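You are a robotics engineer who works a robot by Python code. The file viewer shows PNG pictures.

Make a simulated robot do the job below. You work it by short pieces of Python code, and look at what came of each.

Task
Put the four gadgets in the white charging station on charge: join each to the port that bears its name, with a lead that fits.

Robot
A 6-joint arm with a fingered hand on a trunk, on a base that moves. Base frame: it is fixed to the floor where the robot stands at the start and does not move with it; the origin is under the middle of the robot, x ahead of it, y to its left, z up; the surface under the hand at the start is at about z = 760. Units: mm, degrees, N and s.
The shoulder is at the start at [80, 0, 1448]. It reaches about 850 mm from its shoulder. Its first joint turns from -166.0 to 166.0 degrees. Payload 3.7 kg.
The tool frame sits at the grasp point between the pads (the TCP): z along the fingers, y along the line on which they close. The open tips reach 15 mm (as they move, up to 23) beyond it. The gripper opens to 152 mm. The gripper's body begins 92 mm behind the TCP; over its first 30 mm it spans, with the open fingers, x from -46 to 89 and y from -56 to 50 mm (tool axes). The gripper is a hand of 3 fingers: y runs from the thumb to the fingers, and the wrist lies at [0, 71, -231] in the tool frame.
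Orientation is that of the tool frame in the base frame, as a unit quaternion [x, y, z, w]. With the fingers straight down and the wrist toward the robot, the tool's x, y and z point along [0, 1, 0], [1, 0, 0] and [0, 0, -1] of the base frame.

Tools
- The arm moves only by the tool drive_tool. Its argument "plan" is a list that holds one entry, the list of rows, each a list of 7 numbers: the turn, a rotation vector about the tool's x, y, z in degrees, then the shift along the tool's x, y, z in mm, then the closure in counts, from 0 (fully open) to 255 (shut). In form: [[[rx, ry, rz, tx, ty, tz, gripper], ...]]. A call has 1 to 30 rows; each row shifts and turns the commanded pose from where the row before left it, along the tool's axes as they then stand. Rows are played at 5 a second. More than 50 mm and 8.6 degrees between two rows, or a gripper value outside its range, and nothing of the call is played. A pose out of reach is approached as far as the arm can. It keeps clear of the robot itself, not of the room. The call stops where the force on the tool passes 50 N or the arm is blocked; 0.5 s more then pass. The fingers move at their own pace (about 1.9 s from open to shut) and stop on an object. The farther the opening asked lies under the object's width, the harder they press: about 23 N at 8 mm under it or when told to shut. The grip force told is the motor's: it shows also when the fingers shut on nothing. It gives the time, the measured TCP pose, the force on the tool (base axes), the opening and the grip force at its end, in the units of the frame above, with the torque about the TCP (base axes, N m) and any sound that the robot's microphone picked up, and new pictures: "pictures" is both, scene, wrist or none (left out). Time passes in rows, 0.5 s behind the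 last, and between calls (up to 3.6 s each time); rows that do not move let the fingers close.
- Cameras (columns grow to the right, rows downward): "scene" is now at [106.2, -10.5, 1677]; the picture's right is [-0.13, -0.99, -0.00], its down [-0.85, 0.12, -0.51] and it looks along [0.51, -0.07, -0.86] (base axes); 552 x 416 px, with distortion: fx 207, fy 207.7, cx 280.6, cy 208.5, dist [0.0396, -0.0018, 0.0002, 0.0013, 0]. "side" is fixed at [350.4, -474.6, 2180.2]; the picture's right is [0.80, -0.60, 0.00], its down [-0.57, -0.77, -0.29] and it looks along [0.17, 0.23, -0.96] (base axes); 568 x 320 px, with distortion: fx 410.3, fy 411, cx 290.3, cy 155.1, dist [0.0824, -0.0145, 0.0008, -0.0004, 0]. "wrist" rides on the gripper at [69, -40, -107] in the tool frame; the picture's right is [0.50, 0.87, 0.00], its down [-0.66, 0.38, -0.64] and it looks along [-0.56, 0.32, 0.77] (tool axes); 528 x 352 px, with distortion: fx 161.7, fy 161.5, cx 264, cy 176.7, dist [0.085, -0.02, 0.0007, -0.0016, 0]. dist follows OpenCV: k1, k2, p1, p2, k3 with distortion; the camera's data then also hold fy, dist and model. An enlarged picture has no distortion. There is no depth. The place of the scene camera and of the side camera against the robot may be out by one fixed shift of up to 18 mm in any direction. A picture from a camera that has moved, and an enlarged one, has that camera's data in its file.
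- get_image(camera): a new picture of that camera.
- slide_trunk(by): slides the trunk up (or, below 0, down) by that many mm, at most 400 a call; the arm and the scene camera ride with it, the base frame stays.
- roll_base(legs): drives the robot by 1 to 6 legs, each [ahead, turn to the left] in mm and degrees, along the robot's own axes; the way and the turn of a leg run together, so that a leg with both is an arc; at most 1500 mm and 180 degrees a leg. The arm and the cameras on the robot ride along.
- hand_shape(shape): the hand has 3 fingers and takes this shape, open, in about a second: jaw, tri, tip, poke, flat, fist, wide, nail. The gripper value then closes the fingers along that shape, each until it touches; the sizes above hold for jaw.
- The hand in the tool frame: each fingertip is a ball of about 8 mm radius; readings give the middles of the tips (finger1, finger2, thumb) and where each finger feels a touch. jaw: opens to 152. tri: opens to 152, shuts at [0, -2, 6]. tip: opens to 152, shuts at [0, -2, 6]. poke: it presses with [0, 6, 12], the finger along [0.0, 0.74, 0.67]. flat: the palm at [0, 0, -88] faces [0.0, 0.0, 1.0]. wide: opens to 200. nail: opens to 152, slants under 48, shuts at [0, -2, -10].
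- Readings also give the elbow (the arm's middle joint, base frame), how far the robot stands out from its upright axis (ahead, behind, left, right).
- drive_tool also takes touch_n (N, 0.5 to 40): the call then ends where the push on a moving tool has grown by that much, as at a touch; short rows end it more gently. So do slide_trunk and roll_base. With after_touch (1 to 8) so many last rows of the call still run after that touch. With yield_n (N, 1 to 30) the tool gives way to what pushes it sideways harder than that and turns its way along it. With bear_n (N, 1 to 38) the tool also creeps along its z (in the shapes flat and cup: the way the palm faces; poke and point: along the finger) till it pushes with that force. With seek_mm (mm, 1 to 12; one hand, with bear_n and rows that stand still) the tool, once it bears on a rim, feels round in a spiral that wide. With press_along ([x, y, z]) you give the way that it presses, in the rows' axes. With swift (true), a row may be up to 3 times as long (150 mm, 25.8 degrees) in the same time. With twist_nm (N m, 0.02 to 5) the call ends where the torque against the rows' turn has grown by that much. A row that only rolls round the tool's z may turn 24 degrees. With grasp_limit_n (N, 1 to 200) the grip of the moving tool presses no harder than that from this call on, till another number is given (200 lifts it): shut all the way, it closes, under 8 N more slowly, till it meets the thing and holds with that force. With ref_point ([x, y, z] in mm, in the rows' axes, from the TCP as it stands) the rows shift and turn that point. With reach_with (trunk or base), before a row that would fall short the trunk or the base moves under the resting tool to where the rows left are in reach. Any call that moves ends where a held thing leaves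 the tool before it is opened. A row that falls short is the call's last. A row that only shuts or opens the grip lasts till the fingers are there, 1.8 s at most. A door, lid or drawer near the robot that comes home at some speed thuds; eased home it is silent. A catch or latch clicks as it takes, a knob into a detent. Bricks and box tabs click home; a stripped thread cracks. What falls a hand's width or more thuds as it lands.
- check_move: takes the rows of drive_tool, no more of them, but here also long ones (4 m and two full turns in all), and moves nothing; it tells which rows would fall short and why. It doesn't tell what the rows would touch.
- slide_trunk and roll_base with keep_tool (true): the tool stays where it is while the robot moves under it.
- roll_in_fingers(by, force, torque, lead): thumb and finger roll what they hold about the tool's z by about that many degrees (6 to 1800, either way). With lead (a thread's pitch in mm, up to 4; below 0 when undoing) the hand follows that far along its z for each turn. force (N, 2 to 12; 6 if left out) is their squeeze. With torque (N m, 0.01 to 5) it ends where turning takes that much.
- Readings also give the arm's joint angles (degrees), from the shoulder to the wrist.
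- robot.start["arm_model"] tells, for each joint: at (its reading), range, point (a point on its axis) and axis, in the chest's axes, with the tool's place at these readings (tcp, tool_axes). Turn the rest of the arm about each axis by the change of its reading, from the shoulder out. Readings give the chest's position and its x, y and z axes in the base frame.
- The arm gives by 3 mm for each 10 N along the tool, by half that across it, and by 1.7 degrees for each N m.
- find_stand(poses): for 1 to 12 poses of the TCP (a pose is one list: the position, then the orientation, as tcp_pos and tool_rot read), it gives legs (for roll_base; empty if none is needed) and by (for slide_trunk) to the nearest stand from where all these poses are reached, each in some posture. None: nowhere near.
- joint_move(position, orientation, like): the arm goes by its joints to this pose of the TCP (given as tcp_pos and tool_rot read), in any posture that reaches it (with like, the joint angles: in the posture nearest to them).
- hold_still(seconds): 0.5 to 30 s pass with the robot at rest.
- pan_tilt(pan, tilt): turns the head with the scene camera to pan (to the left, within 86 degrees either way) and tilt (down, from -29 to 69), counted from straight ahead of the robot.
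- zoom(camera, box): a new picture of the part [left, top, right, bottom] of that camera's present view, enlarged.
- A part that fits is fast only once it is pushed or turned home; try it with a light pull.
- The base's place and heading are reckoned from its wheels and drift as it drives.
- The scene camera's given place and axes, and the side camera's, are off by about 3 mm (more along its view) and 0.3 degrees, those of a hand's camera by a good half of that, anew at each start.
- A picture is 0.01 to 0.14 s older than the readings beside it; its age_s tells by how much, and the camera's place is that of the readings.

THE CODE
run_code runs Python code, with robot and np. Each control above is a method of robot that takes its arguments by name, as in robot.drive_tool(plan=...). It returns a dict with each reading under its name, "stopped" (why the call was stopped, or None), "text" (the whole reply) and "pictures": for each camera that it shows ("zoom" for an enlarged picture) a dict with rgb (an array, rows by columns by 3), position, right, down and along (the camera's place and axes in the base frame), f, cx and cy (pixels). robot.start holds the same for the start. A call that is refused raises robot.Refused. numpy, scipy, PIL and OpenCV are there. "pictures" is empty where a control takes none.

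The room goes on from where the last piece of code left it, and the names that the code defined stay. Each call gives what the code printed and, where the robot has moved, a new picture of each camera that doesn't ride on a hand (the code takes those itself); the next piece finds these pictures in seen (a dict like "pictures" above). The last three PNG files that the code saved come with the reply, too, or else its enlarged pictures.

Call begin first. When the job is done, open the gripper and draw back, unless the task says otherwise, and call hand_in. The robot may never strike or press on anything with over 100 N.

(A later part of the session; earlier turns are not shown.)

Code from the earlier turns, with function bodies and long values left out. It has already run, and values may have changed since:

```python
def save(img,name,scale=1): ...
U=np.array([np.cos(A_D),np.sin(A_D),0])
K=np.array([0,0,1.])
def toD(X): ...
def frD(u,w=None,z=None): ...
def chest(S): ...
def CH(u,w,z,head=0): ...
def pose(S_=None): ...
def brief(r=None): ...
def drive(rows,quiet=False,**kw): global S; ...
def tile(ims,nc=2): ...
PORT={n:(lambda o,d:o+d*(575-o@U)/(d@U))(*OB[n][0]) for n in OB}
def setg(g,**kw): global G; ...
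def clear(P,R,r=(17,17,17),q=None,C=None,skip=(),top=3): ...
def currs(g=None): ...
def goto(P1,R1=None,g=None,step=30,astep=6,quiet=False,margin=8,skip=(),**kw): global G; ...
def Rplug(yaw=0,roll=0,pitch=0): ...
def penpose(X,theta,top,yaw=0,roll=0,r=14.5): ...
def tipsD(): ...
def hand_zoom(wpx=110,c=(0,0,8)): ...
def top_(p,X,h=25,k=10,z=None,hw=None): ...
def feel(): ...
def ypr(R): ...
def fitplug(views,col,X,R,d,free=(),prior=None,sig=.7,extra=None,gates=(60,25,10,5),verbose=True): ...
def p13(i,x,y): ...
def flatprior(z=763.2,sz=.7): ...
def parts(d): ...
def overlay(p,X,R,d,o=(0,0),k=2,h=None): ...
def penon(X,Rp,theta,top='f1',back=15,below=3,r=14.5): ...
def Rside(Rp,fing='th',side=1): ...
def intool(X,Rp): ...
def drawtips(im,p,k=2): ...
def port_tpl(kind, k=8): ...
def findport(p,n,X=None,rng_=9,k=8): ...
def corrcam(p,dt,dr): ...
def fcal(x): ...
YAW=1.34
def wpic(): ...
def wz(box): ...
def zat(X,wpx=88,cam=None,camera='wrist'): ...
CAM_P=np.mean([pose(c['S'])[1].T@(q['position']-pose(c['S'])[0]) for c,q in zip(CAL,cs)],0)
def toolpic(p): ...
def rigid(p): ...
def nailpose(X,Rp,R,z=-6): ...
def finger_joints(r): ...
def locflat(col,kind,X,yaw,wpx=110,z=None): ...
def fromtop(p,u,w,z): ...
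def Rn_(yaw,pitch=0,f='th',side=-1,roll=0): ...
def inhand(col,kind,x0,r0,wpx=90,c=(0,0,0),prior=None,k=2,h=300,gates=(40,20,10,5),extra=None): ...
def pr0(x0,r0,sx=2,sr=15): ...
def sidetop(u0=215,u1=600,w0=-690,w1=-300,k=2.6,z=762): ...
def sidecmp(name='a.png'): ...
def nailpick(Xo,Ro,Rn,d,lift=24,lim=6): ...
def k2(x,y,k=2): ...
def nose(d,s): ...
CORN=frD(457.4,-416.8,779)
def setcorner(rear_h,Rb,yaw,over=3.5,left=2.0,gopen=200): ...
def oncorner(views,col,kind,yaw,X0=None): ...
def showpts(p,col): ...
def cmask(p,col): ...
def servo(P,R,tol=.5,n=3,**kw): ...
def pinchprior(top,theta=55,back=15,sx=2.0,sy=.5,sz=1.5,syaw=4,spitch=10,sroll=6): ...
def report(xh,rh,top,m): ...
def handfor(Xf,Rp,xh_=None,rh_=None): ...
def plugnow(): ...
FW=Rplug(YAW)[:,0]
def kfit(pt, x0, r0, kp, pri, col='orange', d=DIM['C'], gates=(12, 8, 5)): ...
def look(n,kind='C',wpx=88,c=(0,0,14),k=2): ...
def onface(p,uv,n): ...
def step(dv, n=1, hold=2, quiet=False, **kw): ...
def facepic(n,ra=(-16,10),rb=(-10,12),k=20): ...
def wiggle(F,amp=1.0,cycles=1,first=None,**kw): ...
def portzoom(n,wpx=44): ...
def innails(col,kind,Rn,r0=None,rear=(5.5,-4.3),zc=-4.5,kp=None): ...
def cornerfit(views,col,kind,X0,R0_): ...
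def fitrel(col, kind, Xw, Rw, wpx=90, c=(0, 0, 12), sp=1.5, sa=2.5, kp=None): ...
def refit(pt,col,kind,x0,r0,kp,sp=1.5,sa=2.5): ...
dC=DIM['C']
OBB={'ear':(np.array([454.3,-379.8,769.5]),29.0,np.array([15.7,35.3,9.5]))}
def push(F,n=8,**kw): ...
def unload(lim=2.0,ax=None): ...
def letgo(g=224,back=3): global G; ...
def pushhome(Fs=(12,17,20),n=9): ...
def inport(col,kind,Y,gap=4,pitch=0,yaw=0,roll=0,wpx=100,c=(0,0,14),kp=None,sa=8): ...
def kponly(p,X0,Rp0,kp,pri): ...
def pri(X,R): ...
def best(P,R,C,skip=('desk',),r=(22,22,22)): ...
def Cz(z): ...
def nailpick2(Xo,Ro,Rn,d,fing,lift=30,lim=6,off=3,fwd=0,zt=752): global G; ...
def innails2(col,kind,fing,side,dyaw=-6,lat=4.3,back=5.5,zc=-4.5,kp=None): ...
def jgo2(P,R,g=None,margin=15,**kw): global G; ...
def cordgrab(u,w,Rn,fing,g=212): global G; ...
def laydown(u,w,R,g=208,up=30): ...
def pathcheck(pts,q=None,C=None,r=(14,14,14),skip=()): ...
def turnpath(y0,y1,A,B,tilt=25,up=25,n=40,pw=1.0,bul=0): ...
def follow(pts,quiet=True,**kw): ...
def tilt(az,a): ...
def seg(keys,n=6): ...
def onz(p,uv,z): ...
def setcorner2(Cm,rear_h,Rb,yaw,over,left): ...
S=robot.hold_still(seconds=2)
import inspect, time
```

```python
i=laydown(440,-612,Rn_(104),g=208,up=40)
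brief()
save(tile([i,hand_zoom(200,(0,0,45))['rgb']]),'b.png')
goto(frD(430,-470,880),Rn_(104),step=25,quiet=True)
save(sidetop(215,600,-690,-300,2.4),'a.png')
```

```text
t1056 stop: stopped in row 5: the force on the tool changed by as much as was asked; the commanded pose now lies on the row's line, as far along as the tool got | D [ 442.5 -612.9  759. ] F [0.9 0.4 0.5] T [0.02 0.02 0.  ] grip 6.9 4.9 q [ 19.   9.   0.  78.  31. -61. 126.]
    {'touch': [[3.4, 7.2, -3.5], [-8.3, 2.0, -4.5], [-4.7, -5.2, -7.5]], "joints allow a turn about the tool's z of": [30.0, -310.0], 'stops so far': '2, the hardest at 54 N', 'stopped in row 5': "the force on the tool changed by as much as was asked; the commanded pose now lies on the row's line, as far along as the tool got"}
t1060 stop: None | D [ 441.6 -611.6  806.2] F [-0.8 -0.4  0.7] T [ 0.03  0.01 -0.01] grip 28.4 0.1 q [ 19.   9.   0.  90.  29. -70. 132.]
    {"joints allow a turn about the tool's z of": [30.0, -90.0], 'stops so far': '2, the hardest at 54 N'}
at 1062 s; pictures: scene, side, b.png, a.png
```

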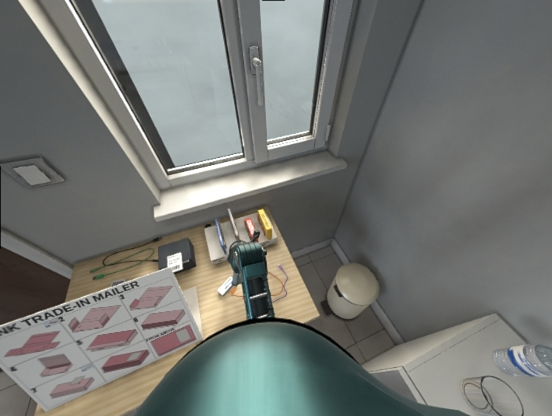

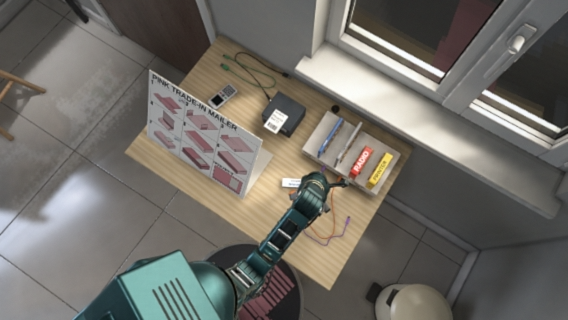

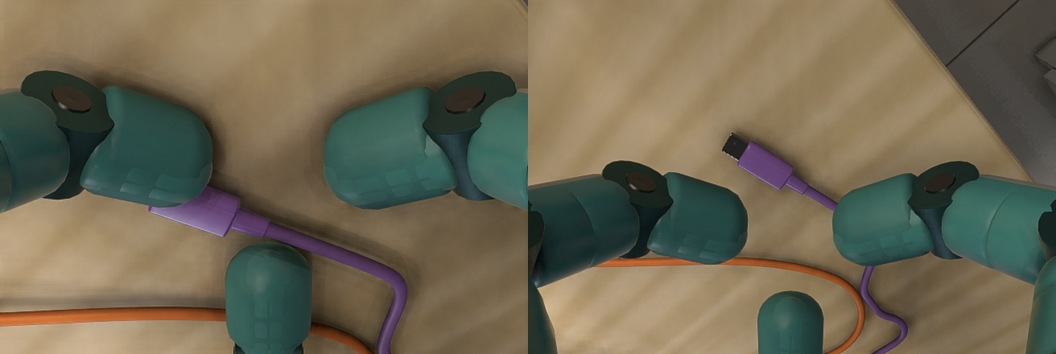

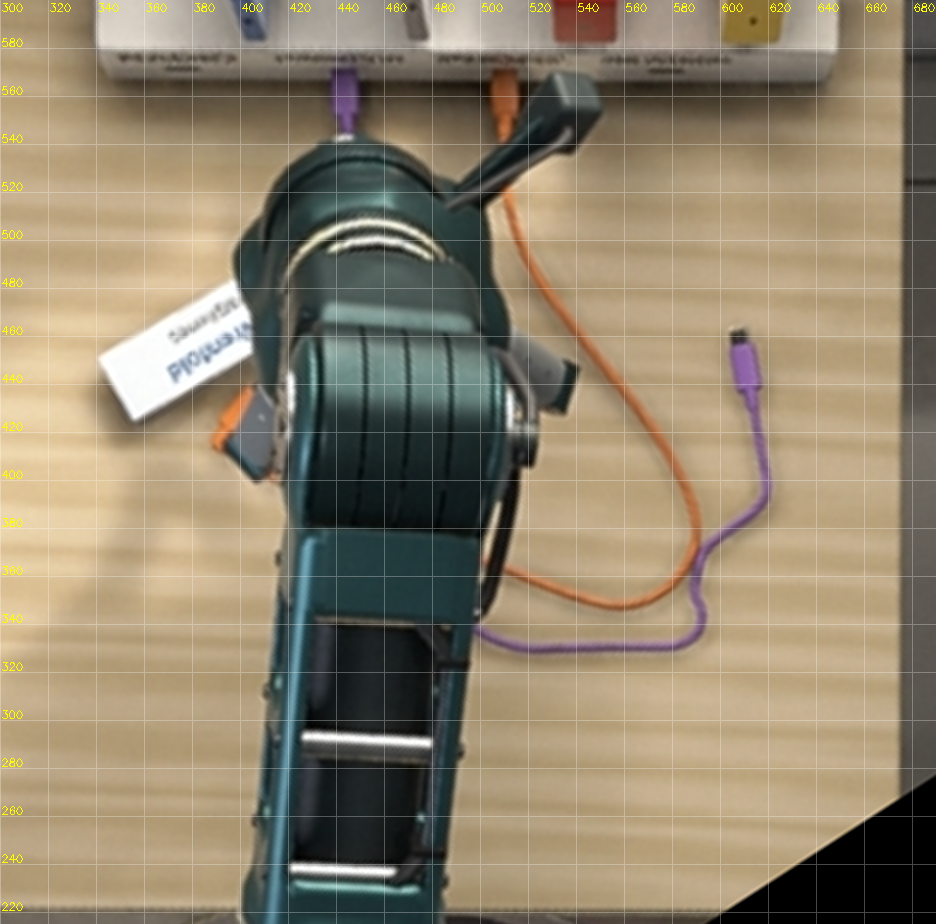

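```python
S=robot.hand_shape(shape='tip');G=0
setg(141,grasp_limit_n=200);drive([[0,0,0,0,0,0,G]]*2,True);print(S['fingertips'],S['grip_width'])
BOX0=np.array([[458,-418],[423,-357],[451,-341],[485,-403]],float)
bc=BOX0.mean(0);Rb=Rn_(119.7)
Pb=frD(bc[0],bc[1],0)+9*Rb[:,1];Pb[2]=815
goto(Pb,Rb,step=20)
p=rigid(wpic());pz=rigid(zat(frD(*bc,779),200))
save(top_(pz,frD(*bc,779),55,8),'a.png');save(pz['rgb'],'b.png',2)
print(tipsD())
```

```text
[[34.8, 21.0, 6.0], [-36.1, 21.3, 6.6], [-0.1, -43.8, 6.3]] 68.1
t1067 stop: None | D [ 447.2 -382.9  812.2] F [0.  0.3 0.4] T [-0.04  0.01  0.01] grip 68.1 0.1 q [-17.   3.   0.  98.  17. -65. 154.]
    {"joints allow a turn about the tool's z of": [10.0, -90.0], 'stops so far': '2, the hardest at 54 N'}
[[ 446.3  -423.59  806.26]
 [ 410.78 -362.23  805.62]
 [ 485.16 -361.08  805.82]]
at 1067 s; pictures: scene, side, a.png, b.png
```

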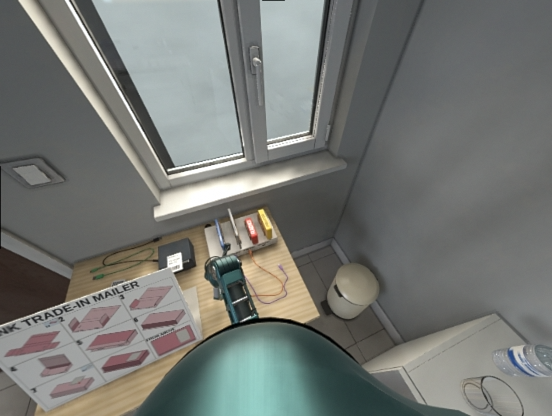

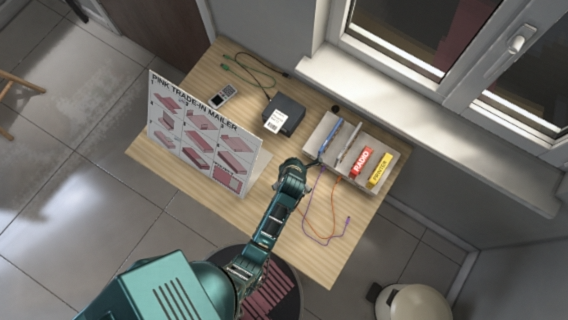

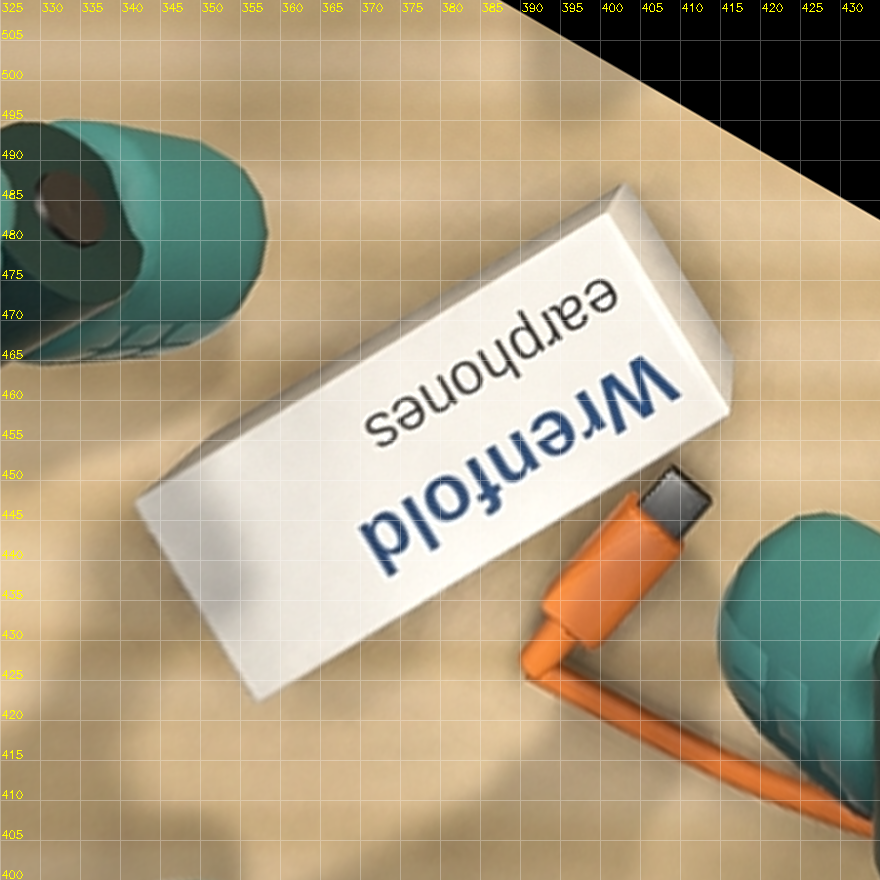

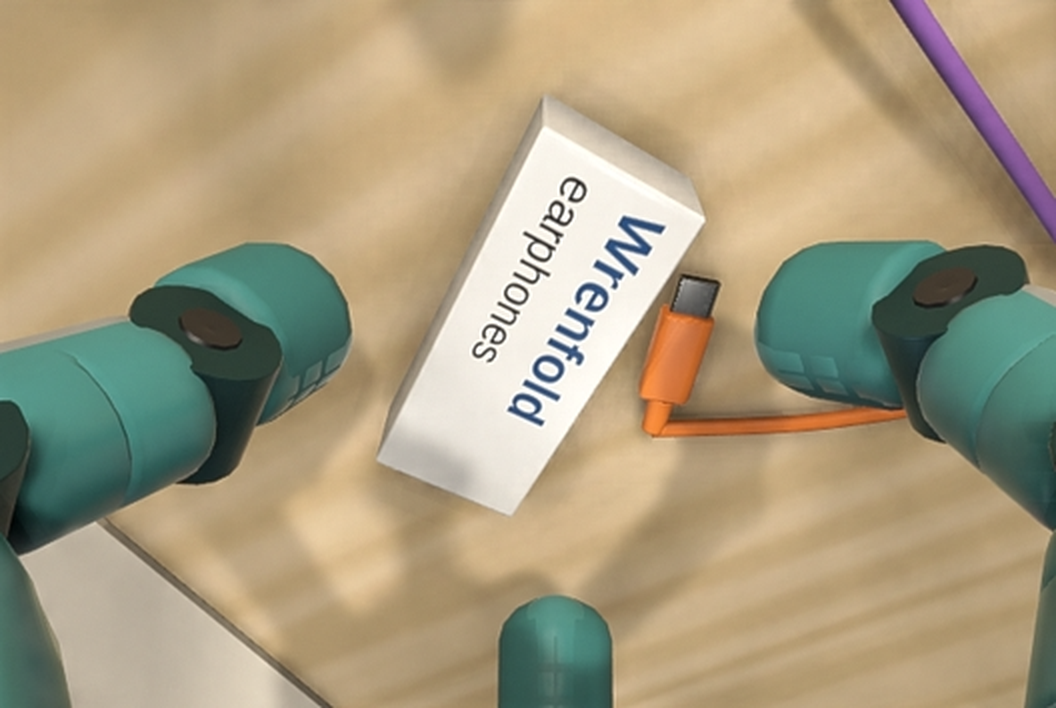

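```python
BOX0=np.array([[458.5,-416.3],[422.5,-357.3],[447,-342],[483.5,-401]],float)
bc=BOX0.mean(0);Rb=Rn_(121)
Pb=frD(bc[0],bc[1],0)+8.5*Rb[:,1];Pb[2]=795
goto(Pb,Rb,step=10,margin=-99,quiet=True)
Pb[2]=780.5;goto(Pb,Rb,step=4,margin=-99,touch_n=2)
G=215;drive([[0,0,0,0,0,0,G]]*8,grasp_limit_n=5);feel()
Pbox_grab,Rbox_grab=pose()
step(45*K,5,2);feel()
save(hand_zoom(220,(0,0,10))['rgb'],'b.png',2)
```

```text
t1069 stop: None | D [ 445.5 -382.1  780.6] F [-0.4  0.1 -0.2] T [-0.01  0.03  0.02] grip 68.1 0.0 q [-17.   3.   0.  91.  19. -58. 150.]
    {"joints allow a turn about the tool's z of": [10.0, -110.0], 'stops so far': '2, the hardest at 54 N'}
t1072 stop: None | D [ 445.4 -382.3  780.7] F [-0.4 -0.   0.1] T [ 0.    0.   -0.01] grip 37.1 5.3 q [-17.   3.   0.  91.  19. -58. 150.]
    {'mean force': [-0.05, 0.1, 0.42], 'touch': [[21.1, 6.0, 6.9], [-21.9, 5.9, 6.1], [-0.1, -24.1, 6.2]], "joints allow a turn about the tool's z of": [10.0, -110.0], 'stops so far': '2, the hardest at 54 N'}
tips [[20.9, 12.0, 5.7], [-21.0, 11.4, 6.4], [0.4, -29.3, 7.3]] touch [[21.1, 6.0, 6.9], [-21.9, 5.9, 6.1], [-0.1, -24.1, 6.2]]
  tipsD [[445.9, -406.4, 774.9], [424.9, -370.1, 774.3], [470.8, -367.6, 773.4]]  touchD [[451.1, -403.4, 773.7], [429.1, -366.5, 774.6], [466.1, -369.8, 774.5]]
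t1074 stop: None | D [ 445.2 -382.8  825.1] F [-0.1  0.4 -0.1] T [-0.04  0.04  0.01] grip 37.3 4.6 q [-17.   3.   0. 101.  17. -68. 154.]
    {'mean force': [-0.22, -0.35, -0.28], 'touch': [[21.3, 6.0, 6.5], [-20.3, 6.7, 7.0], [-0.6, -24.1, 5.4]], "joints allow a turn about the tool's z of": [10.0, -90.0], 'stops so far': '2, the hardest at 54 N'}
tips [[20.9, 12.0, 5.7], [-21.0, 11.4, 6.4], [0.4, -29.3, 7.3]] touch [[21.3, 6.0, 6.5], [-20.3, 6.7, 7.0], [-0.6, -24.1, 5.4]]
  tipsD [[445.7, -406.9, 819.3], [424.7, -370.7, 818.7], [470.6, -368.1, 817.8]]  touchD [[451.0, -404.2, 818.5], [429.1, -368.9, 818.1], [465.6, -369.9, 819.7]]
at 1074 s; pictures: scene, side, b.png
```

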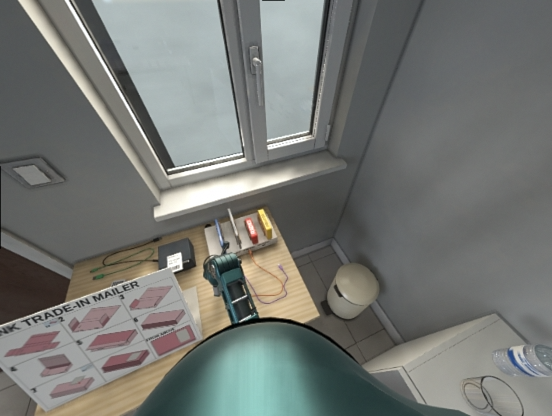

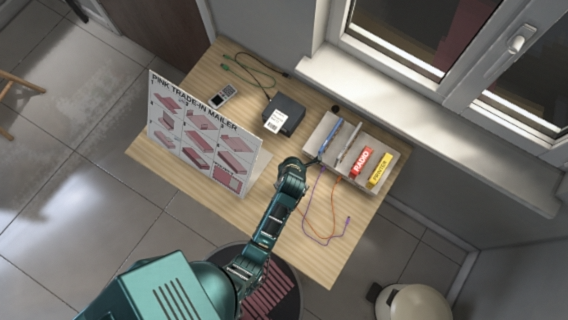

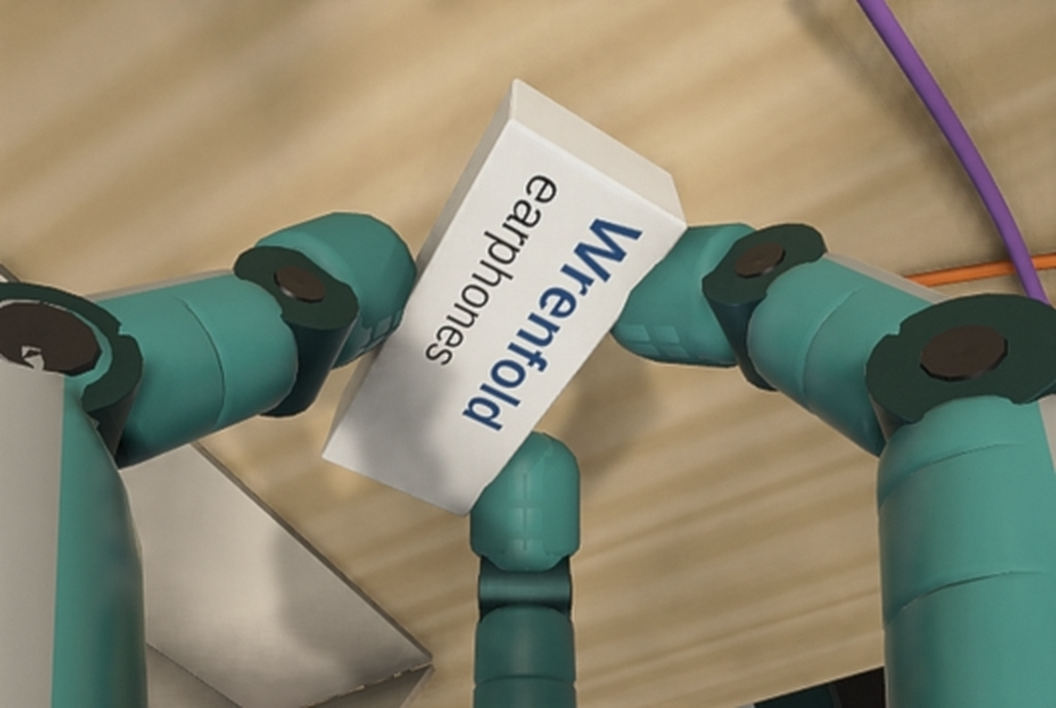

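```python
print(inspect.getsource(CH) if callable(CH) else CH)
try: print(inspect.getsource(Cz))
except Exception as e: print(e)
C=chest(S);print(S['chest position'],S['trunk travel left (down, up)'])
for z in (1200,1250,1300,1365):
    C=Cz(z)
    print(z,'nail',best(frD(447,-611,760),Rn_(12),C))
    print(z,'pen th',best(*penpose(frD(470,-604,782),60,'th',6),C,skip=('desk','ear')))
    for roll in (-45,-90):
        print(z,'roll',roll,best(*penpose(PORT['gPRINTER']-25*FW,60,'th',YAW,roll),C,skip=('printer',)))
```

```text
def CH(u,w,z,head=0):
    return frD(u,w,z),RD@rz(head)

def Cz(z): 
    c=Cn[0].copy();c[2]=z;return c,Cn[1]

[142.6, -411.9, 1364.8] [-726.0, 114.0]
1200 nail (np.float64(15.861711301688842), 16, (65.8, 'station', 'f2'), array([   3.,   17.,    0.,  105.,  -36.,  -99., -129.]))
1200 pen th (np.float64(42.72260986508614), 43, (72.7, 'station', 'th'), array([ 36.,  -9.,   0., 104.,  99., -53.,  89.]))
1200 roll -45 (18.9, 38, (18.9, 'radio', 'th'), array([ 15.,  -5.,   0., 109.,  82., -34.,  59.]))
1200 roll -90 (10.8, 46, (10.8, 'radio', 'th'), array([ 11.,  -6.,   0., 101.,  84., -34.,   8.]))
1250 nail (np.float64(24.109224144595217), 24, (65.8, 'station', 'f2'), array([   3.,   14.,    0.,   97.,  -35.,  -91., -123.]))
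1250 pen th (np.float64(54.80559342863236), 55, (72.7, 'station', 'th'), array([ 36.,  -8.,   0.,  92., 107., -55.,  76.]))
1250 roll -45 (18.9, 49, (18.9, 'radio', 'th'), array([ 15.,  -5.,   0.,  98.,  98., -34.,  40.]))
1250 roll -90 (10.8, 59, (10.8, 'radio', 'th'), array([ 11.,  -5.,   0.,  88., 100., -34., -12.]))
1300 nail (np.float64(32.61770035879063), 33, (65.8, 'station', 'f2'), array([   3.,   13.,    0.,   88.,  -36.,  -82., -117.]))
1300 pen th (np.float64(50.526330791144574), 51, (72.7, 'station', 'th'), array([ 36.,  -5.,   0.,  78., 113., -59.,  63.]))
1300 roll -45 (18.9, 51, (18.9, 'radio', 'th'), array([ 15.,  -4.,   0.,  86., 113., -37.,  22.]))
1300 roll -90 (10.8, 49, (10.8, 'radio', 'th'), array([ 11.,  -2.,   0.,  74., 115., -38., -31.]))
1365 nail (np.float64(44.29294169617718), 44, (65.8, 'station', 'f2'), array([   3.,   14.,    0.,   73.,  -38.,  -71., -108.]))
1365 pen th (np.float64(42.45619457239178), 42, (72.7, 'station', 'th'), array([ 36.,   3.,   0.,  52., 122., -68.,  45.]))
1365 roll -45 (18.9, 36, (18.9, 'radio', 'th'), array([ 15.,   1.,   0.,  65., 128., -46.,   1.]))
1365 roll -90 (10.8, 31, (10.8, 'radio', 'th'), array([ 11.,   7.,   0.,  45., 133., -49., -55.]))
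at 1074 s; pictures: none, as the robot has not moved
```

```python
def boxin(Pg,Rg,corners): return [Rg.T@(frD(c[0],c[1],779)-Pg) for c in corners]
bh=boxin(Pbox_grab,Rbox_grab,BOX0)
Rb=Rn_(141);Pb=frD(471,-603,779)-Rb@bh[1]
print(toD(Pb),[toD(Pb+Rb@b).round(1) for b in bh])
goto(Pb+[0,0,45],Rb,step=20,skip=('ear',),quiet=True)
goto(Pb+[0,0,8],Rb,step=8,skip=('ear','desk'),margin=0,quiet=True)
save(hand_zoom(260,(0,0,15))['rgb'],'b.png',2);brief()
```

```text
[ 501.12 -618.58  780.78] [array([ 525.1, -646. ,  779.2]), array([ 471., -603.,  779.]), array([ 488.8, -580.2,  779. ]), array([ 543.3, -623.1,  779.1])]
t1078 stop: None | D [ 501.1 -617.8  790.8] F [-0.7 -0.9  0. ] T [ 0.03 -0.    0.02] grip 36.8 5.0 q [ 19.  27.   0.  58.  41. -80.  93.]
    {'touch': [[21.1, 6.0, 5.4], [-21.2, 6.2, 5.7], [-0.1, -23.4, 7.2]], "joints allow a turn about the tool's z of": [60.0, -40.0], 'stops so far': '2, the hardest at 54 N'}
at 1078 s; pictures: scene, side, b.png
```

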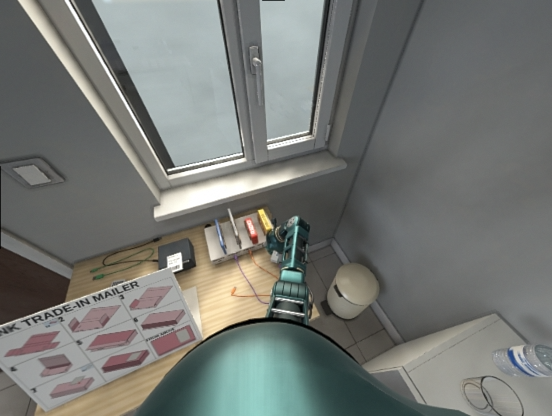

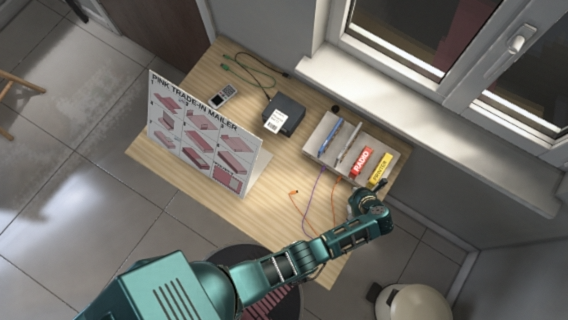

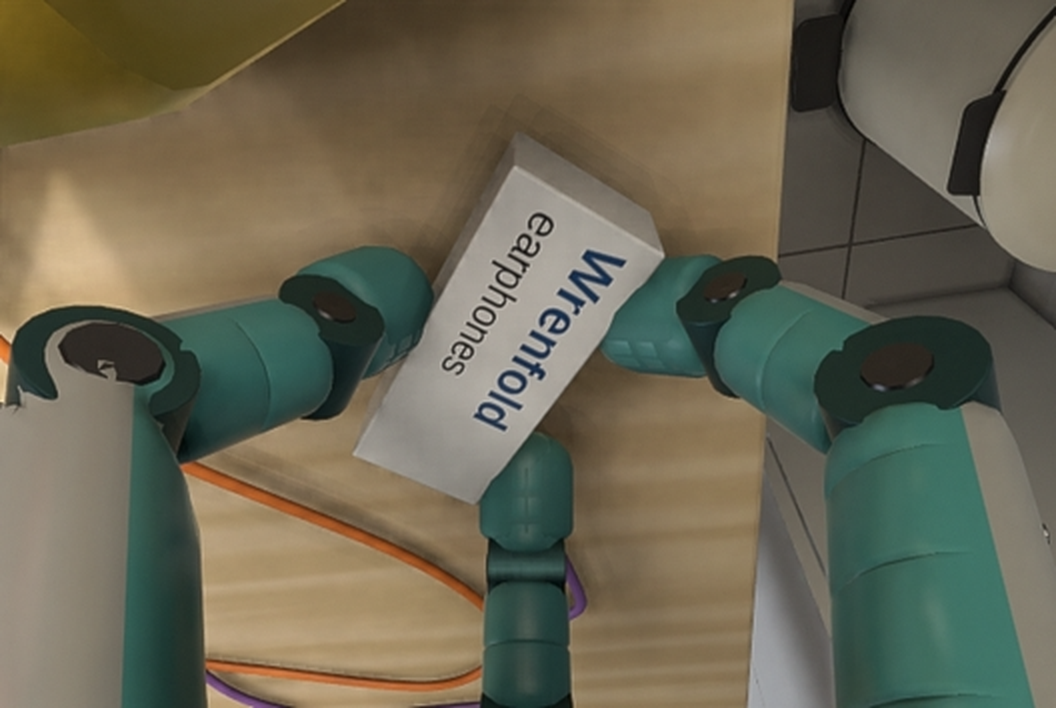

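```python
P,R=pose()
print(toD(P+R@CAM_P))
print(clear(Pb,Rb,currs(),np.array(S['joint angles']),chest(S),('ear','desk'))[:3])
```

```text
[ 577.39 -628.97  898.65]
[(0.7, 'printer', 'cam'), (22.1, 'station', 'th'), (24.5, 'radio', 'th')]
at 1078 s; pictures: none, as the robot has not moved
```

```python
Rb=Rn_(130);Pb=frD(471,-603,779)-Rb@bh[1]
print(toD(Pb),[toD(Pb+Rb@b).round(1) for b in bh])
c=clear(Pb,Rb,currs(),np.array(S['joint angles']),chest(S),('ear','desk'))[:3];print(c)
if c[0][0]>6:
    goto(Pb+[0,0,8],Rb,step=8,astep=4,skip=('ear','desk'),margin=0,quiet=True)
    goto(Pb+[0,0,-3],Rb,step=1,skip=('ear','desk'),margin=0,touch_n=1.5)
    setg(172,grasp_limit_n=200);drive([[0,0,0,0,0,0,G]]*3,True)
    step(10*K,3,0,True);step(45*K,4,1)
    pz=rigid(zat(frD(490,-612,775),200))
    save(top_(pz,frD(485,-615,779),65,7),'a.png');save(pz['rgb'],'b.png',2)
```

```text
[ 497.6  -624.04  780.78] [array([ 515.9, -655.6,  779.2]), array([ 471., -603.,  779.]), array([ 492.8, -584. ,  779. ]), array([ 538.1, -636.5,  779.1])]
[(16.0, 'printer', 'th'), (18.6, 'station', 'th'), (30.2, 'radio', 'th')]
t1082 stop: stopped in row 8: the force on the tool changed by as much as was asked; the commanded pose now lies on the row's line, as far along as the tool got | D [ 496.5 -624.3  780.5] F [ 0.3 -0.5  0.7] T [-0.   -0.03  0.02] grip 36.9 4.7 q [ 19.  25.   0.  60.  39. -73. 102.]
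    {'touch': [[21.2, 6.5, 4.7], [-21.4, 5.1, 5.8], [0.3, -24.4, 6.6]], "joints allow a turn about the tool's z of": [50.0, -50.0], 'stops so far': '2, the hardest at 54 N', 'stopped in row 8': "the force on the tool changed by as much as was asked; the commanded pose now lies on the row's line, as far along as the tool got"}
t1086 stop: None | D [ 497.5 -624.5  836.2] F [ 0.2  0.3 -0.4] T [-0.01  0.03  0.02] grip 49.1 0.1 q [ 19.  24.   0.  74.  37. -84. 110.]
    {"joints allow a turn about the tool's z of": [50.0, -90.0], 'stops so far': '2, the hardest at 54 N'}
at 1086 s; pictures: scene, side, a.png, b.png
```

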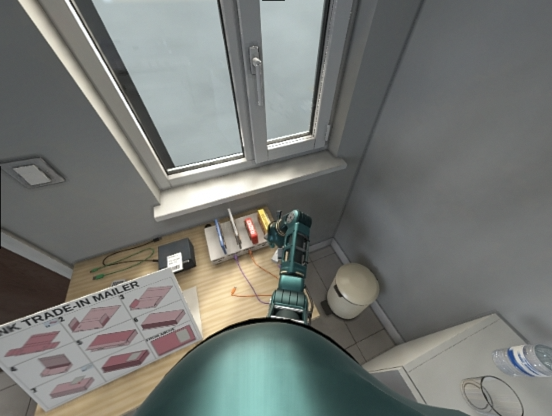

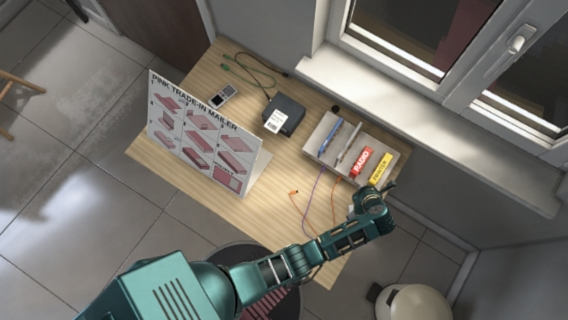

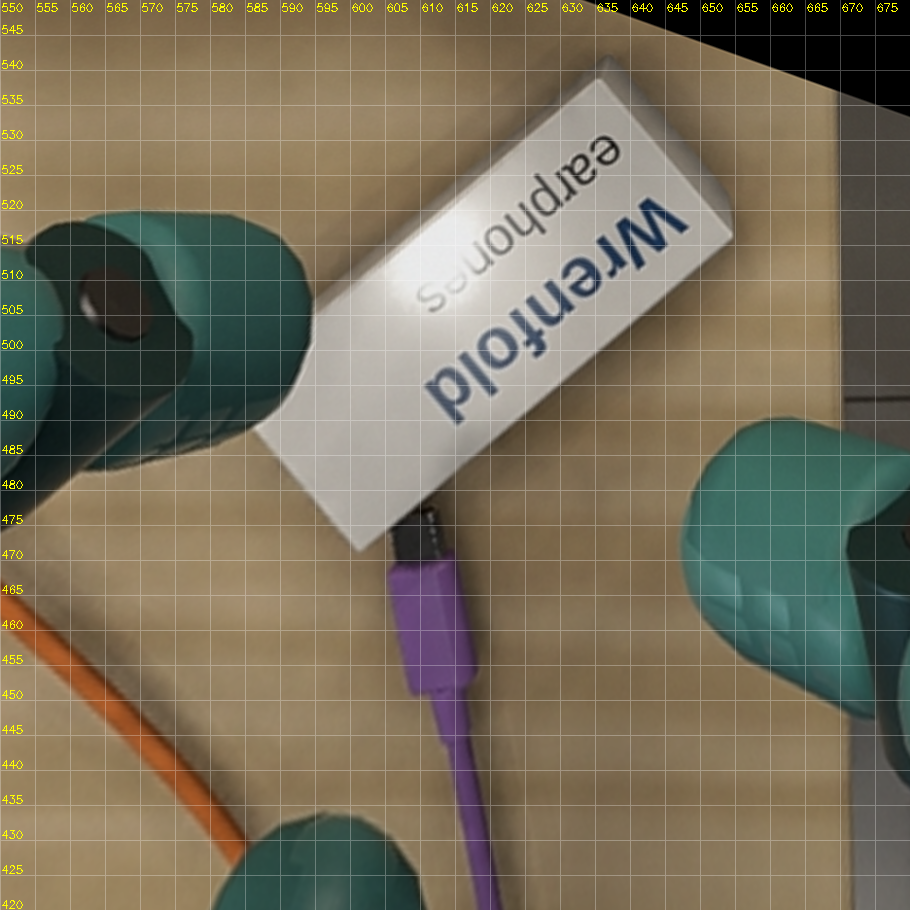

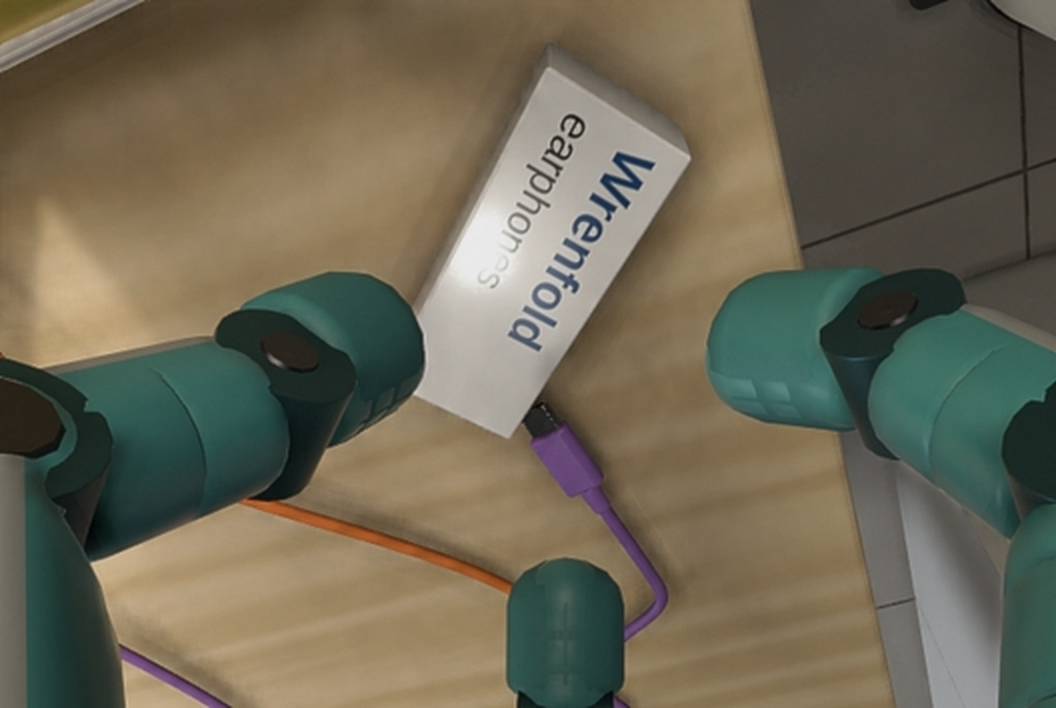

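```python
def setbox(cs,ci):
    global CORN
    cs=np.array(cs,float);c=cs.mean(0);CORN=frD(cs[ci][0],cs[ci][1],779)
    d=cs[2]-cs[1];OBB['ear']=(np.array([c[0],c[1],769.5]),float(np.degrees(np.arctan2(d[1],d[0]))),np.array([15.2,35,9.5]))
BOXN=[[516.2,-654.5],[471.3,-601.3],[494,-582.3],[539,-635.5]];setbox(BOXN,1);print(OBB)
goto(frD(430,-580,930),Rn_(120),step=30,quiet=True)
S=robot.slide_trunk(by=-65)
S=robot.hand_shape(shape='nail');G=0;setg(208,grasp_limit_n=200)
jgo2(frD(440,-606,830),Rn_(17))
goto(frD(444,-608,795),Rn_(17),step=15,quiet=True,skip=('ear',))
Xo,Ro,im=locflat('purple','C',frD(456,-609,763),11)
print(toD(Xo),ypr(Ro));save(im,'a.png');save(wpic()['rgb'],'b.png',2)
```

```text
{'ear': (array([ 505.12, -618.4 ,  769.5 ]), 39.9294804568626, array([15.2, 35. ,  9.5]))}
via [array([ 15.,   4.,   0., 123.,  24., -98.,  95.]), array([  5.,   5.,   0., 117., -23., -93., -90.])] (56.1, 'ear', 'f2')
t1108 stop: None | D [ 438.8 -606.   829.6] F [ 0.2  0.2 -0.1] T [-0.02  0.01  0.  ] grip 28.8 0.0 q [   3.   13.    0.  103.  -34.  -92. -129.]
    {"joints allow a turn about the tool's z of": [40.0, -40.0], 'stops so far': '2, the hardest at 54 N'}
fit D [ 462.4 -606.6  763. ] ypr [11.4  0.   0. ] n [133] cost 3.3 sd [0.27 0.27 0.3  0.5  0.7  0.7 ] {} off mm [[-0.0, -0.0]]
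[ 462.38 -606.55  762.98] [11.43  0.04  0.01]
at 1109 s; pictures: scene, side, a.png, b.png
```

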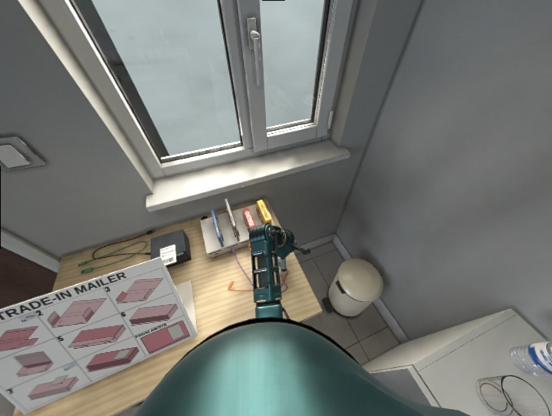

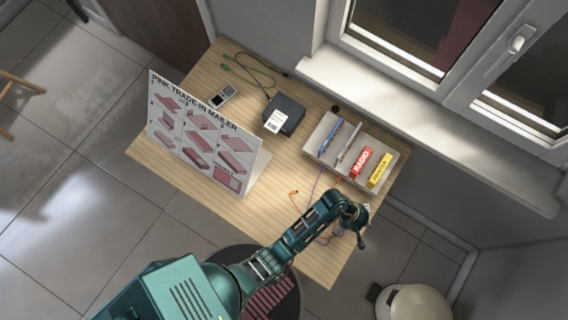

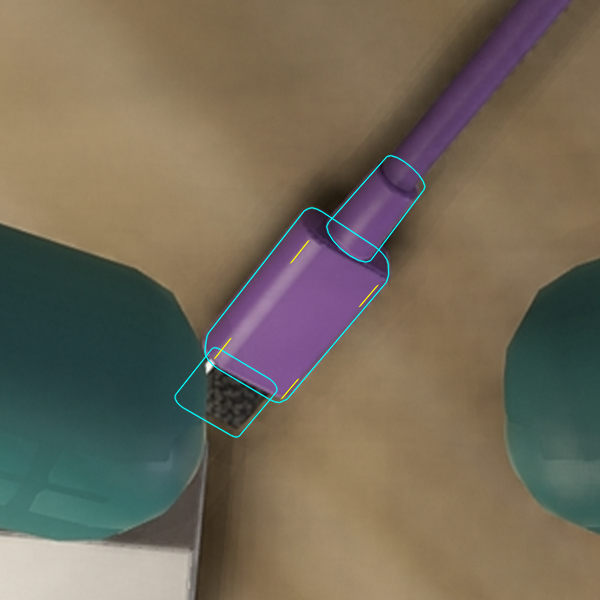

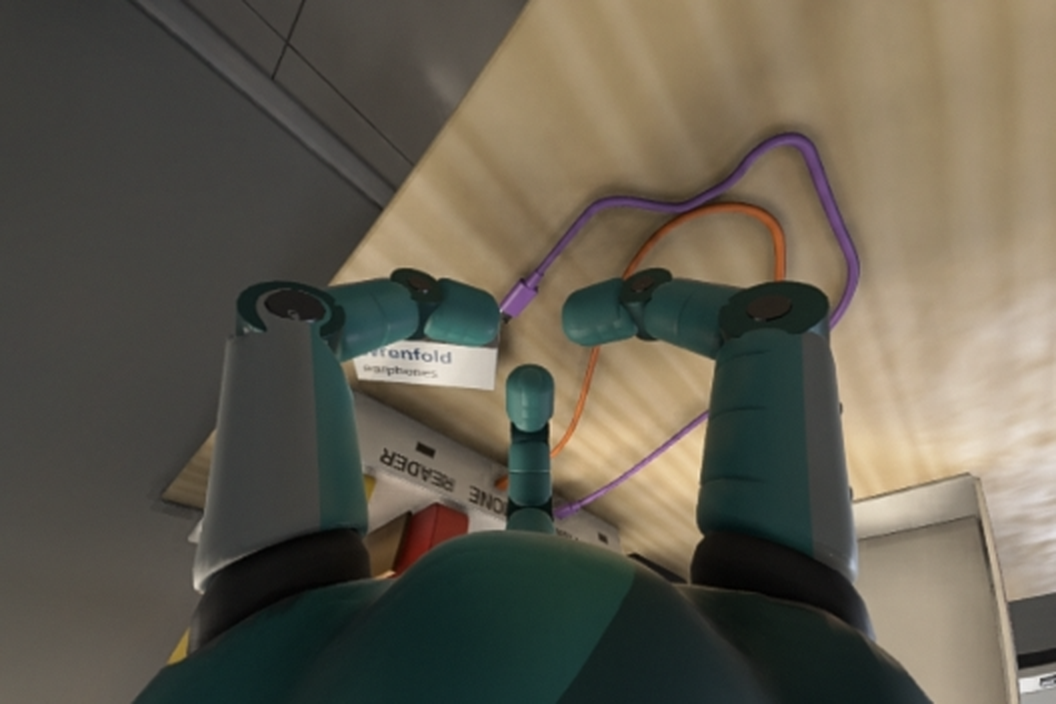

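```python
Rn=Rn_(19)
i0=nailpick2(Xo,Ro,Rn,dC,'th',lift=30,fwd=-1.0)
xn,rn,im=innails2('purple','C','th',-1)
save(tile([i0,hand_zoom(110,(0,0,0))['rgb']]),'a.png');save(im,'b.png');save(wpic()['rgb'],'c.png',2)
```

```text
t1113 stop: stopped in row 12: the force on the tool changed by as much as was asked; the commanded pose now lies on the row's line, as far along as the tool got | D [ 449.6 -606.   759.2] F [ 0.3 -0.4  1.4] T [ 0.01 -0.05  0.02] grip 28.8 0.1 q [   2.   12.    0.   88.  -34.  -78. -122.]
    {'touch': [None, [-19.2, 10.8, -1.7], None], "joints allow a turn about the tool's z of": [70.0, -40.0], 'stops so far': '2, the hardest at 54 N', 'stopped in row 12': "the force on the tool changed by as much as was asked; the commanded pose now lies on the row's line, as far along as the tool got"}
tips [[20.0, 10.7, -9.7], [-18.7, 11.2, -10.7], [0.2, -22.1, -9.3]] touch [None, [-19.2, 10.8, -1.7], None]
  tipsD [[427.2, -602.4, 768.9], [463.6, -589.4, 769.9], [456.6, -627.0, 768.5]]  touchD [None, [464.2, -589.6, 760.9], None]
t1118 stop: None | D [ 451.5 -603.2  786.1] F [-1.   1.1 -1.5] T [-0.02 -0.02  0.01] grip 11.9 4.2 q [   2.   12.    0.   94.  -33.  -83. -125.]
    {'touch': [[7.6, 1.8, -4.9], [-7.7, -1.1, -4.3], [-0.7, -10.1, -6.0]], "joints allow a turn about the tool's z of": [60.0, -40.0], 'stops so far': '2, the hardest at 54 N'}
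tips [[12.7, 7.7, -9.4], [-11.3, 6.1, -9.6], [-0.7, -14.2, -10.0]] touch [[7.6, 1.8, -4.9], [-7.7, -1.1, -4.3], [-0.7, -10.1, -6.0]]
  tipsD [[437.0, -600.1, 795.5], [460.2, -593.8, 795.7], [456.7, -616.4, 796.1]]  touchD [[443.7, -604.0, 791.0], [459.1, -601.7, 790.4], [455.4, -612.5, 792.1]]
in hand: front [-10.78  -4.97  -3.38] f [-0.99 -0.06  0.11] l [-0.06  1.    0.05]
rear tool [ 7.68 -3.83 -5.35] rear (f,l,n) [-7.68 -3.83  5.35] ypr rel [-3.55 -6.09 -2.82]
at 1118 s; pictures: scene, side, a.png, b.png, c.png
```

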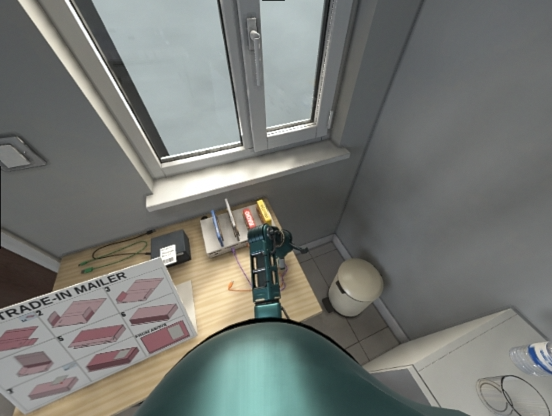

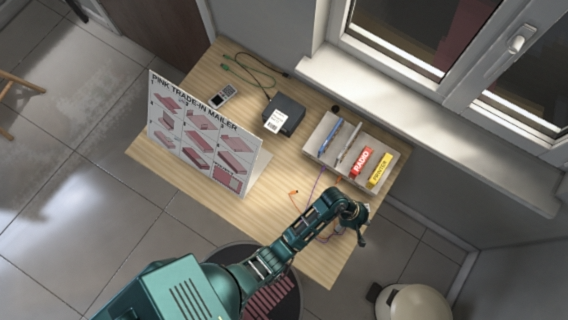

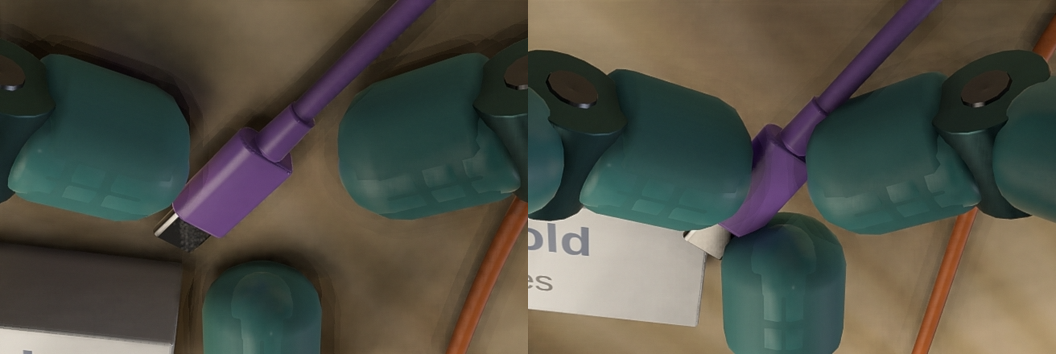

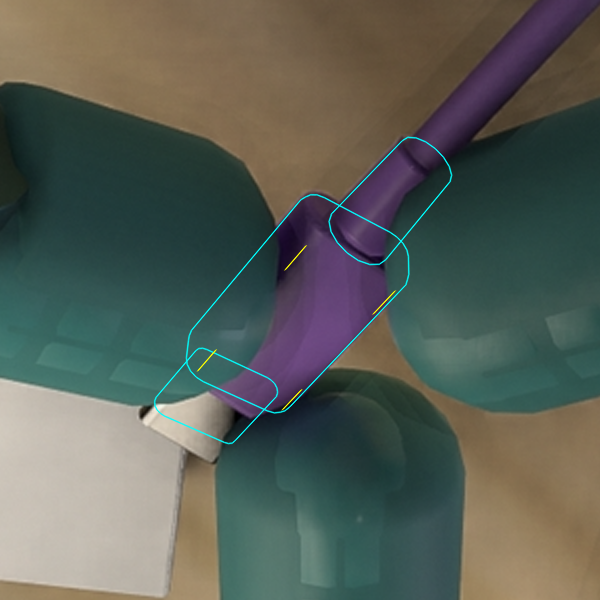

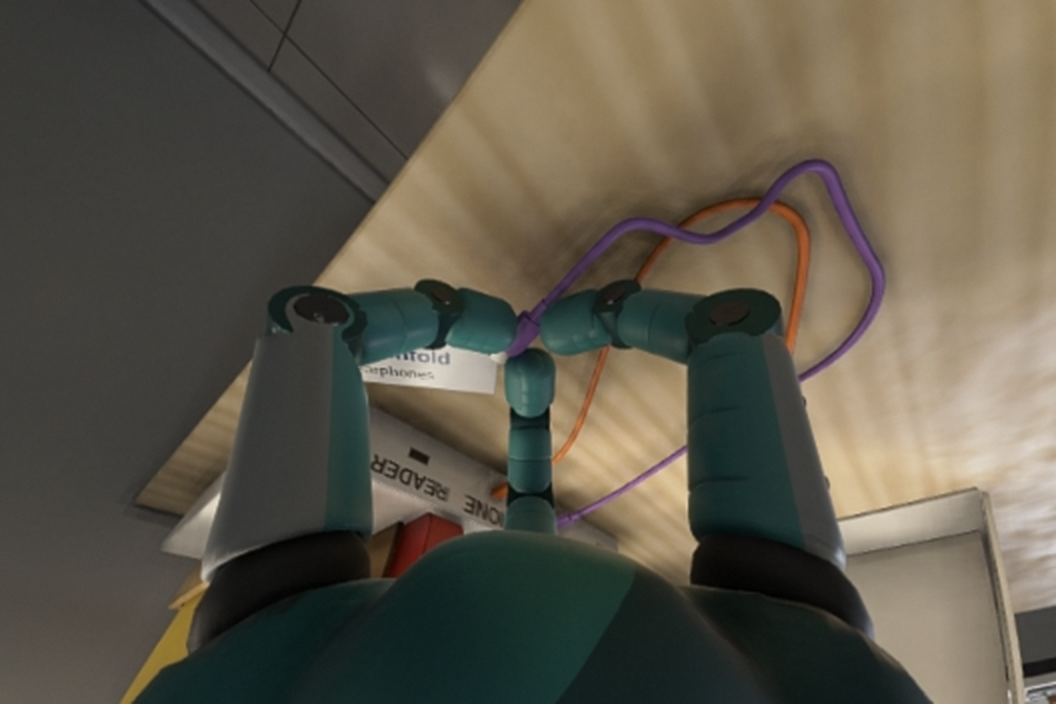

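```python
rear_h=xn-dC['Lb']*rn[:,0];Rb=Rn_(8)
step(6*K,2,0,True)
T=CORN+Rplug(4)@np.array([-2.5,0,0])-Rb@np.array([rear_h[0],rear_h[1],0]);T[2]=790
goto(T+8*U,Rb,step=8,margin=0,skip=('ear',),quiet=True)
T[2]=784;goto(T,Rb,step=4,margin=0,skip=('ear',))
pz=rigid(hand_zoom(130,(0,0,0)))
save(top_(pz,CORN+10*U,25,14,z=779),'a.png');save(wpic()['rgb'],'c.png',2)
P,R=pose();print('rear',toD(P+R@rear_h))
```

```text
t1121 stop: None | D [ 473.9 -596.8  784. ] F [-0.3 -0.8  0.1] T [-0.    0.05 -0.05] grip 11.8 4.2 q [  -0.   18.    0.   85.  -37.  -88. -113.]
    {'touch': [[7.5, 0.9, -3.7], [-9.1, -1.4, -6.1], [-2.9, -9.2, -4.4]], "joints allow a turn about the tool's z of": [50.0, -50.0], 'stops so far': '2, the hardest at 54 N'}
rear [ 466.82 -601.64  789.35]
at 1121 s; pictures: scene, side, a.png, c.png
```

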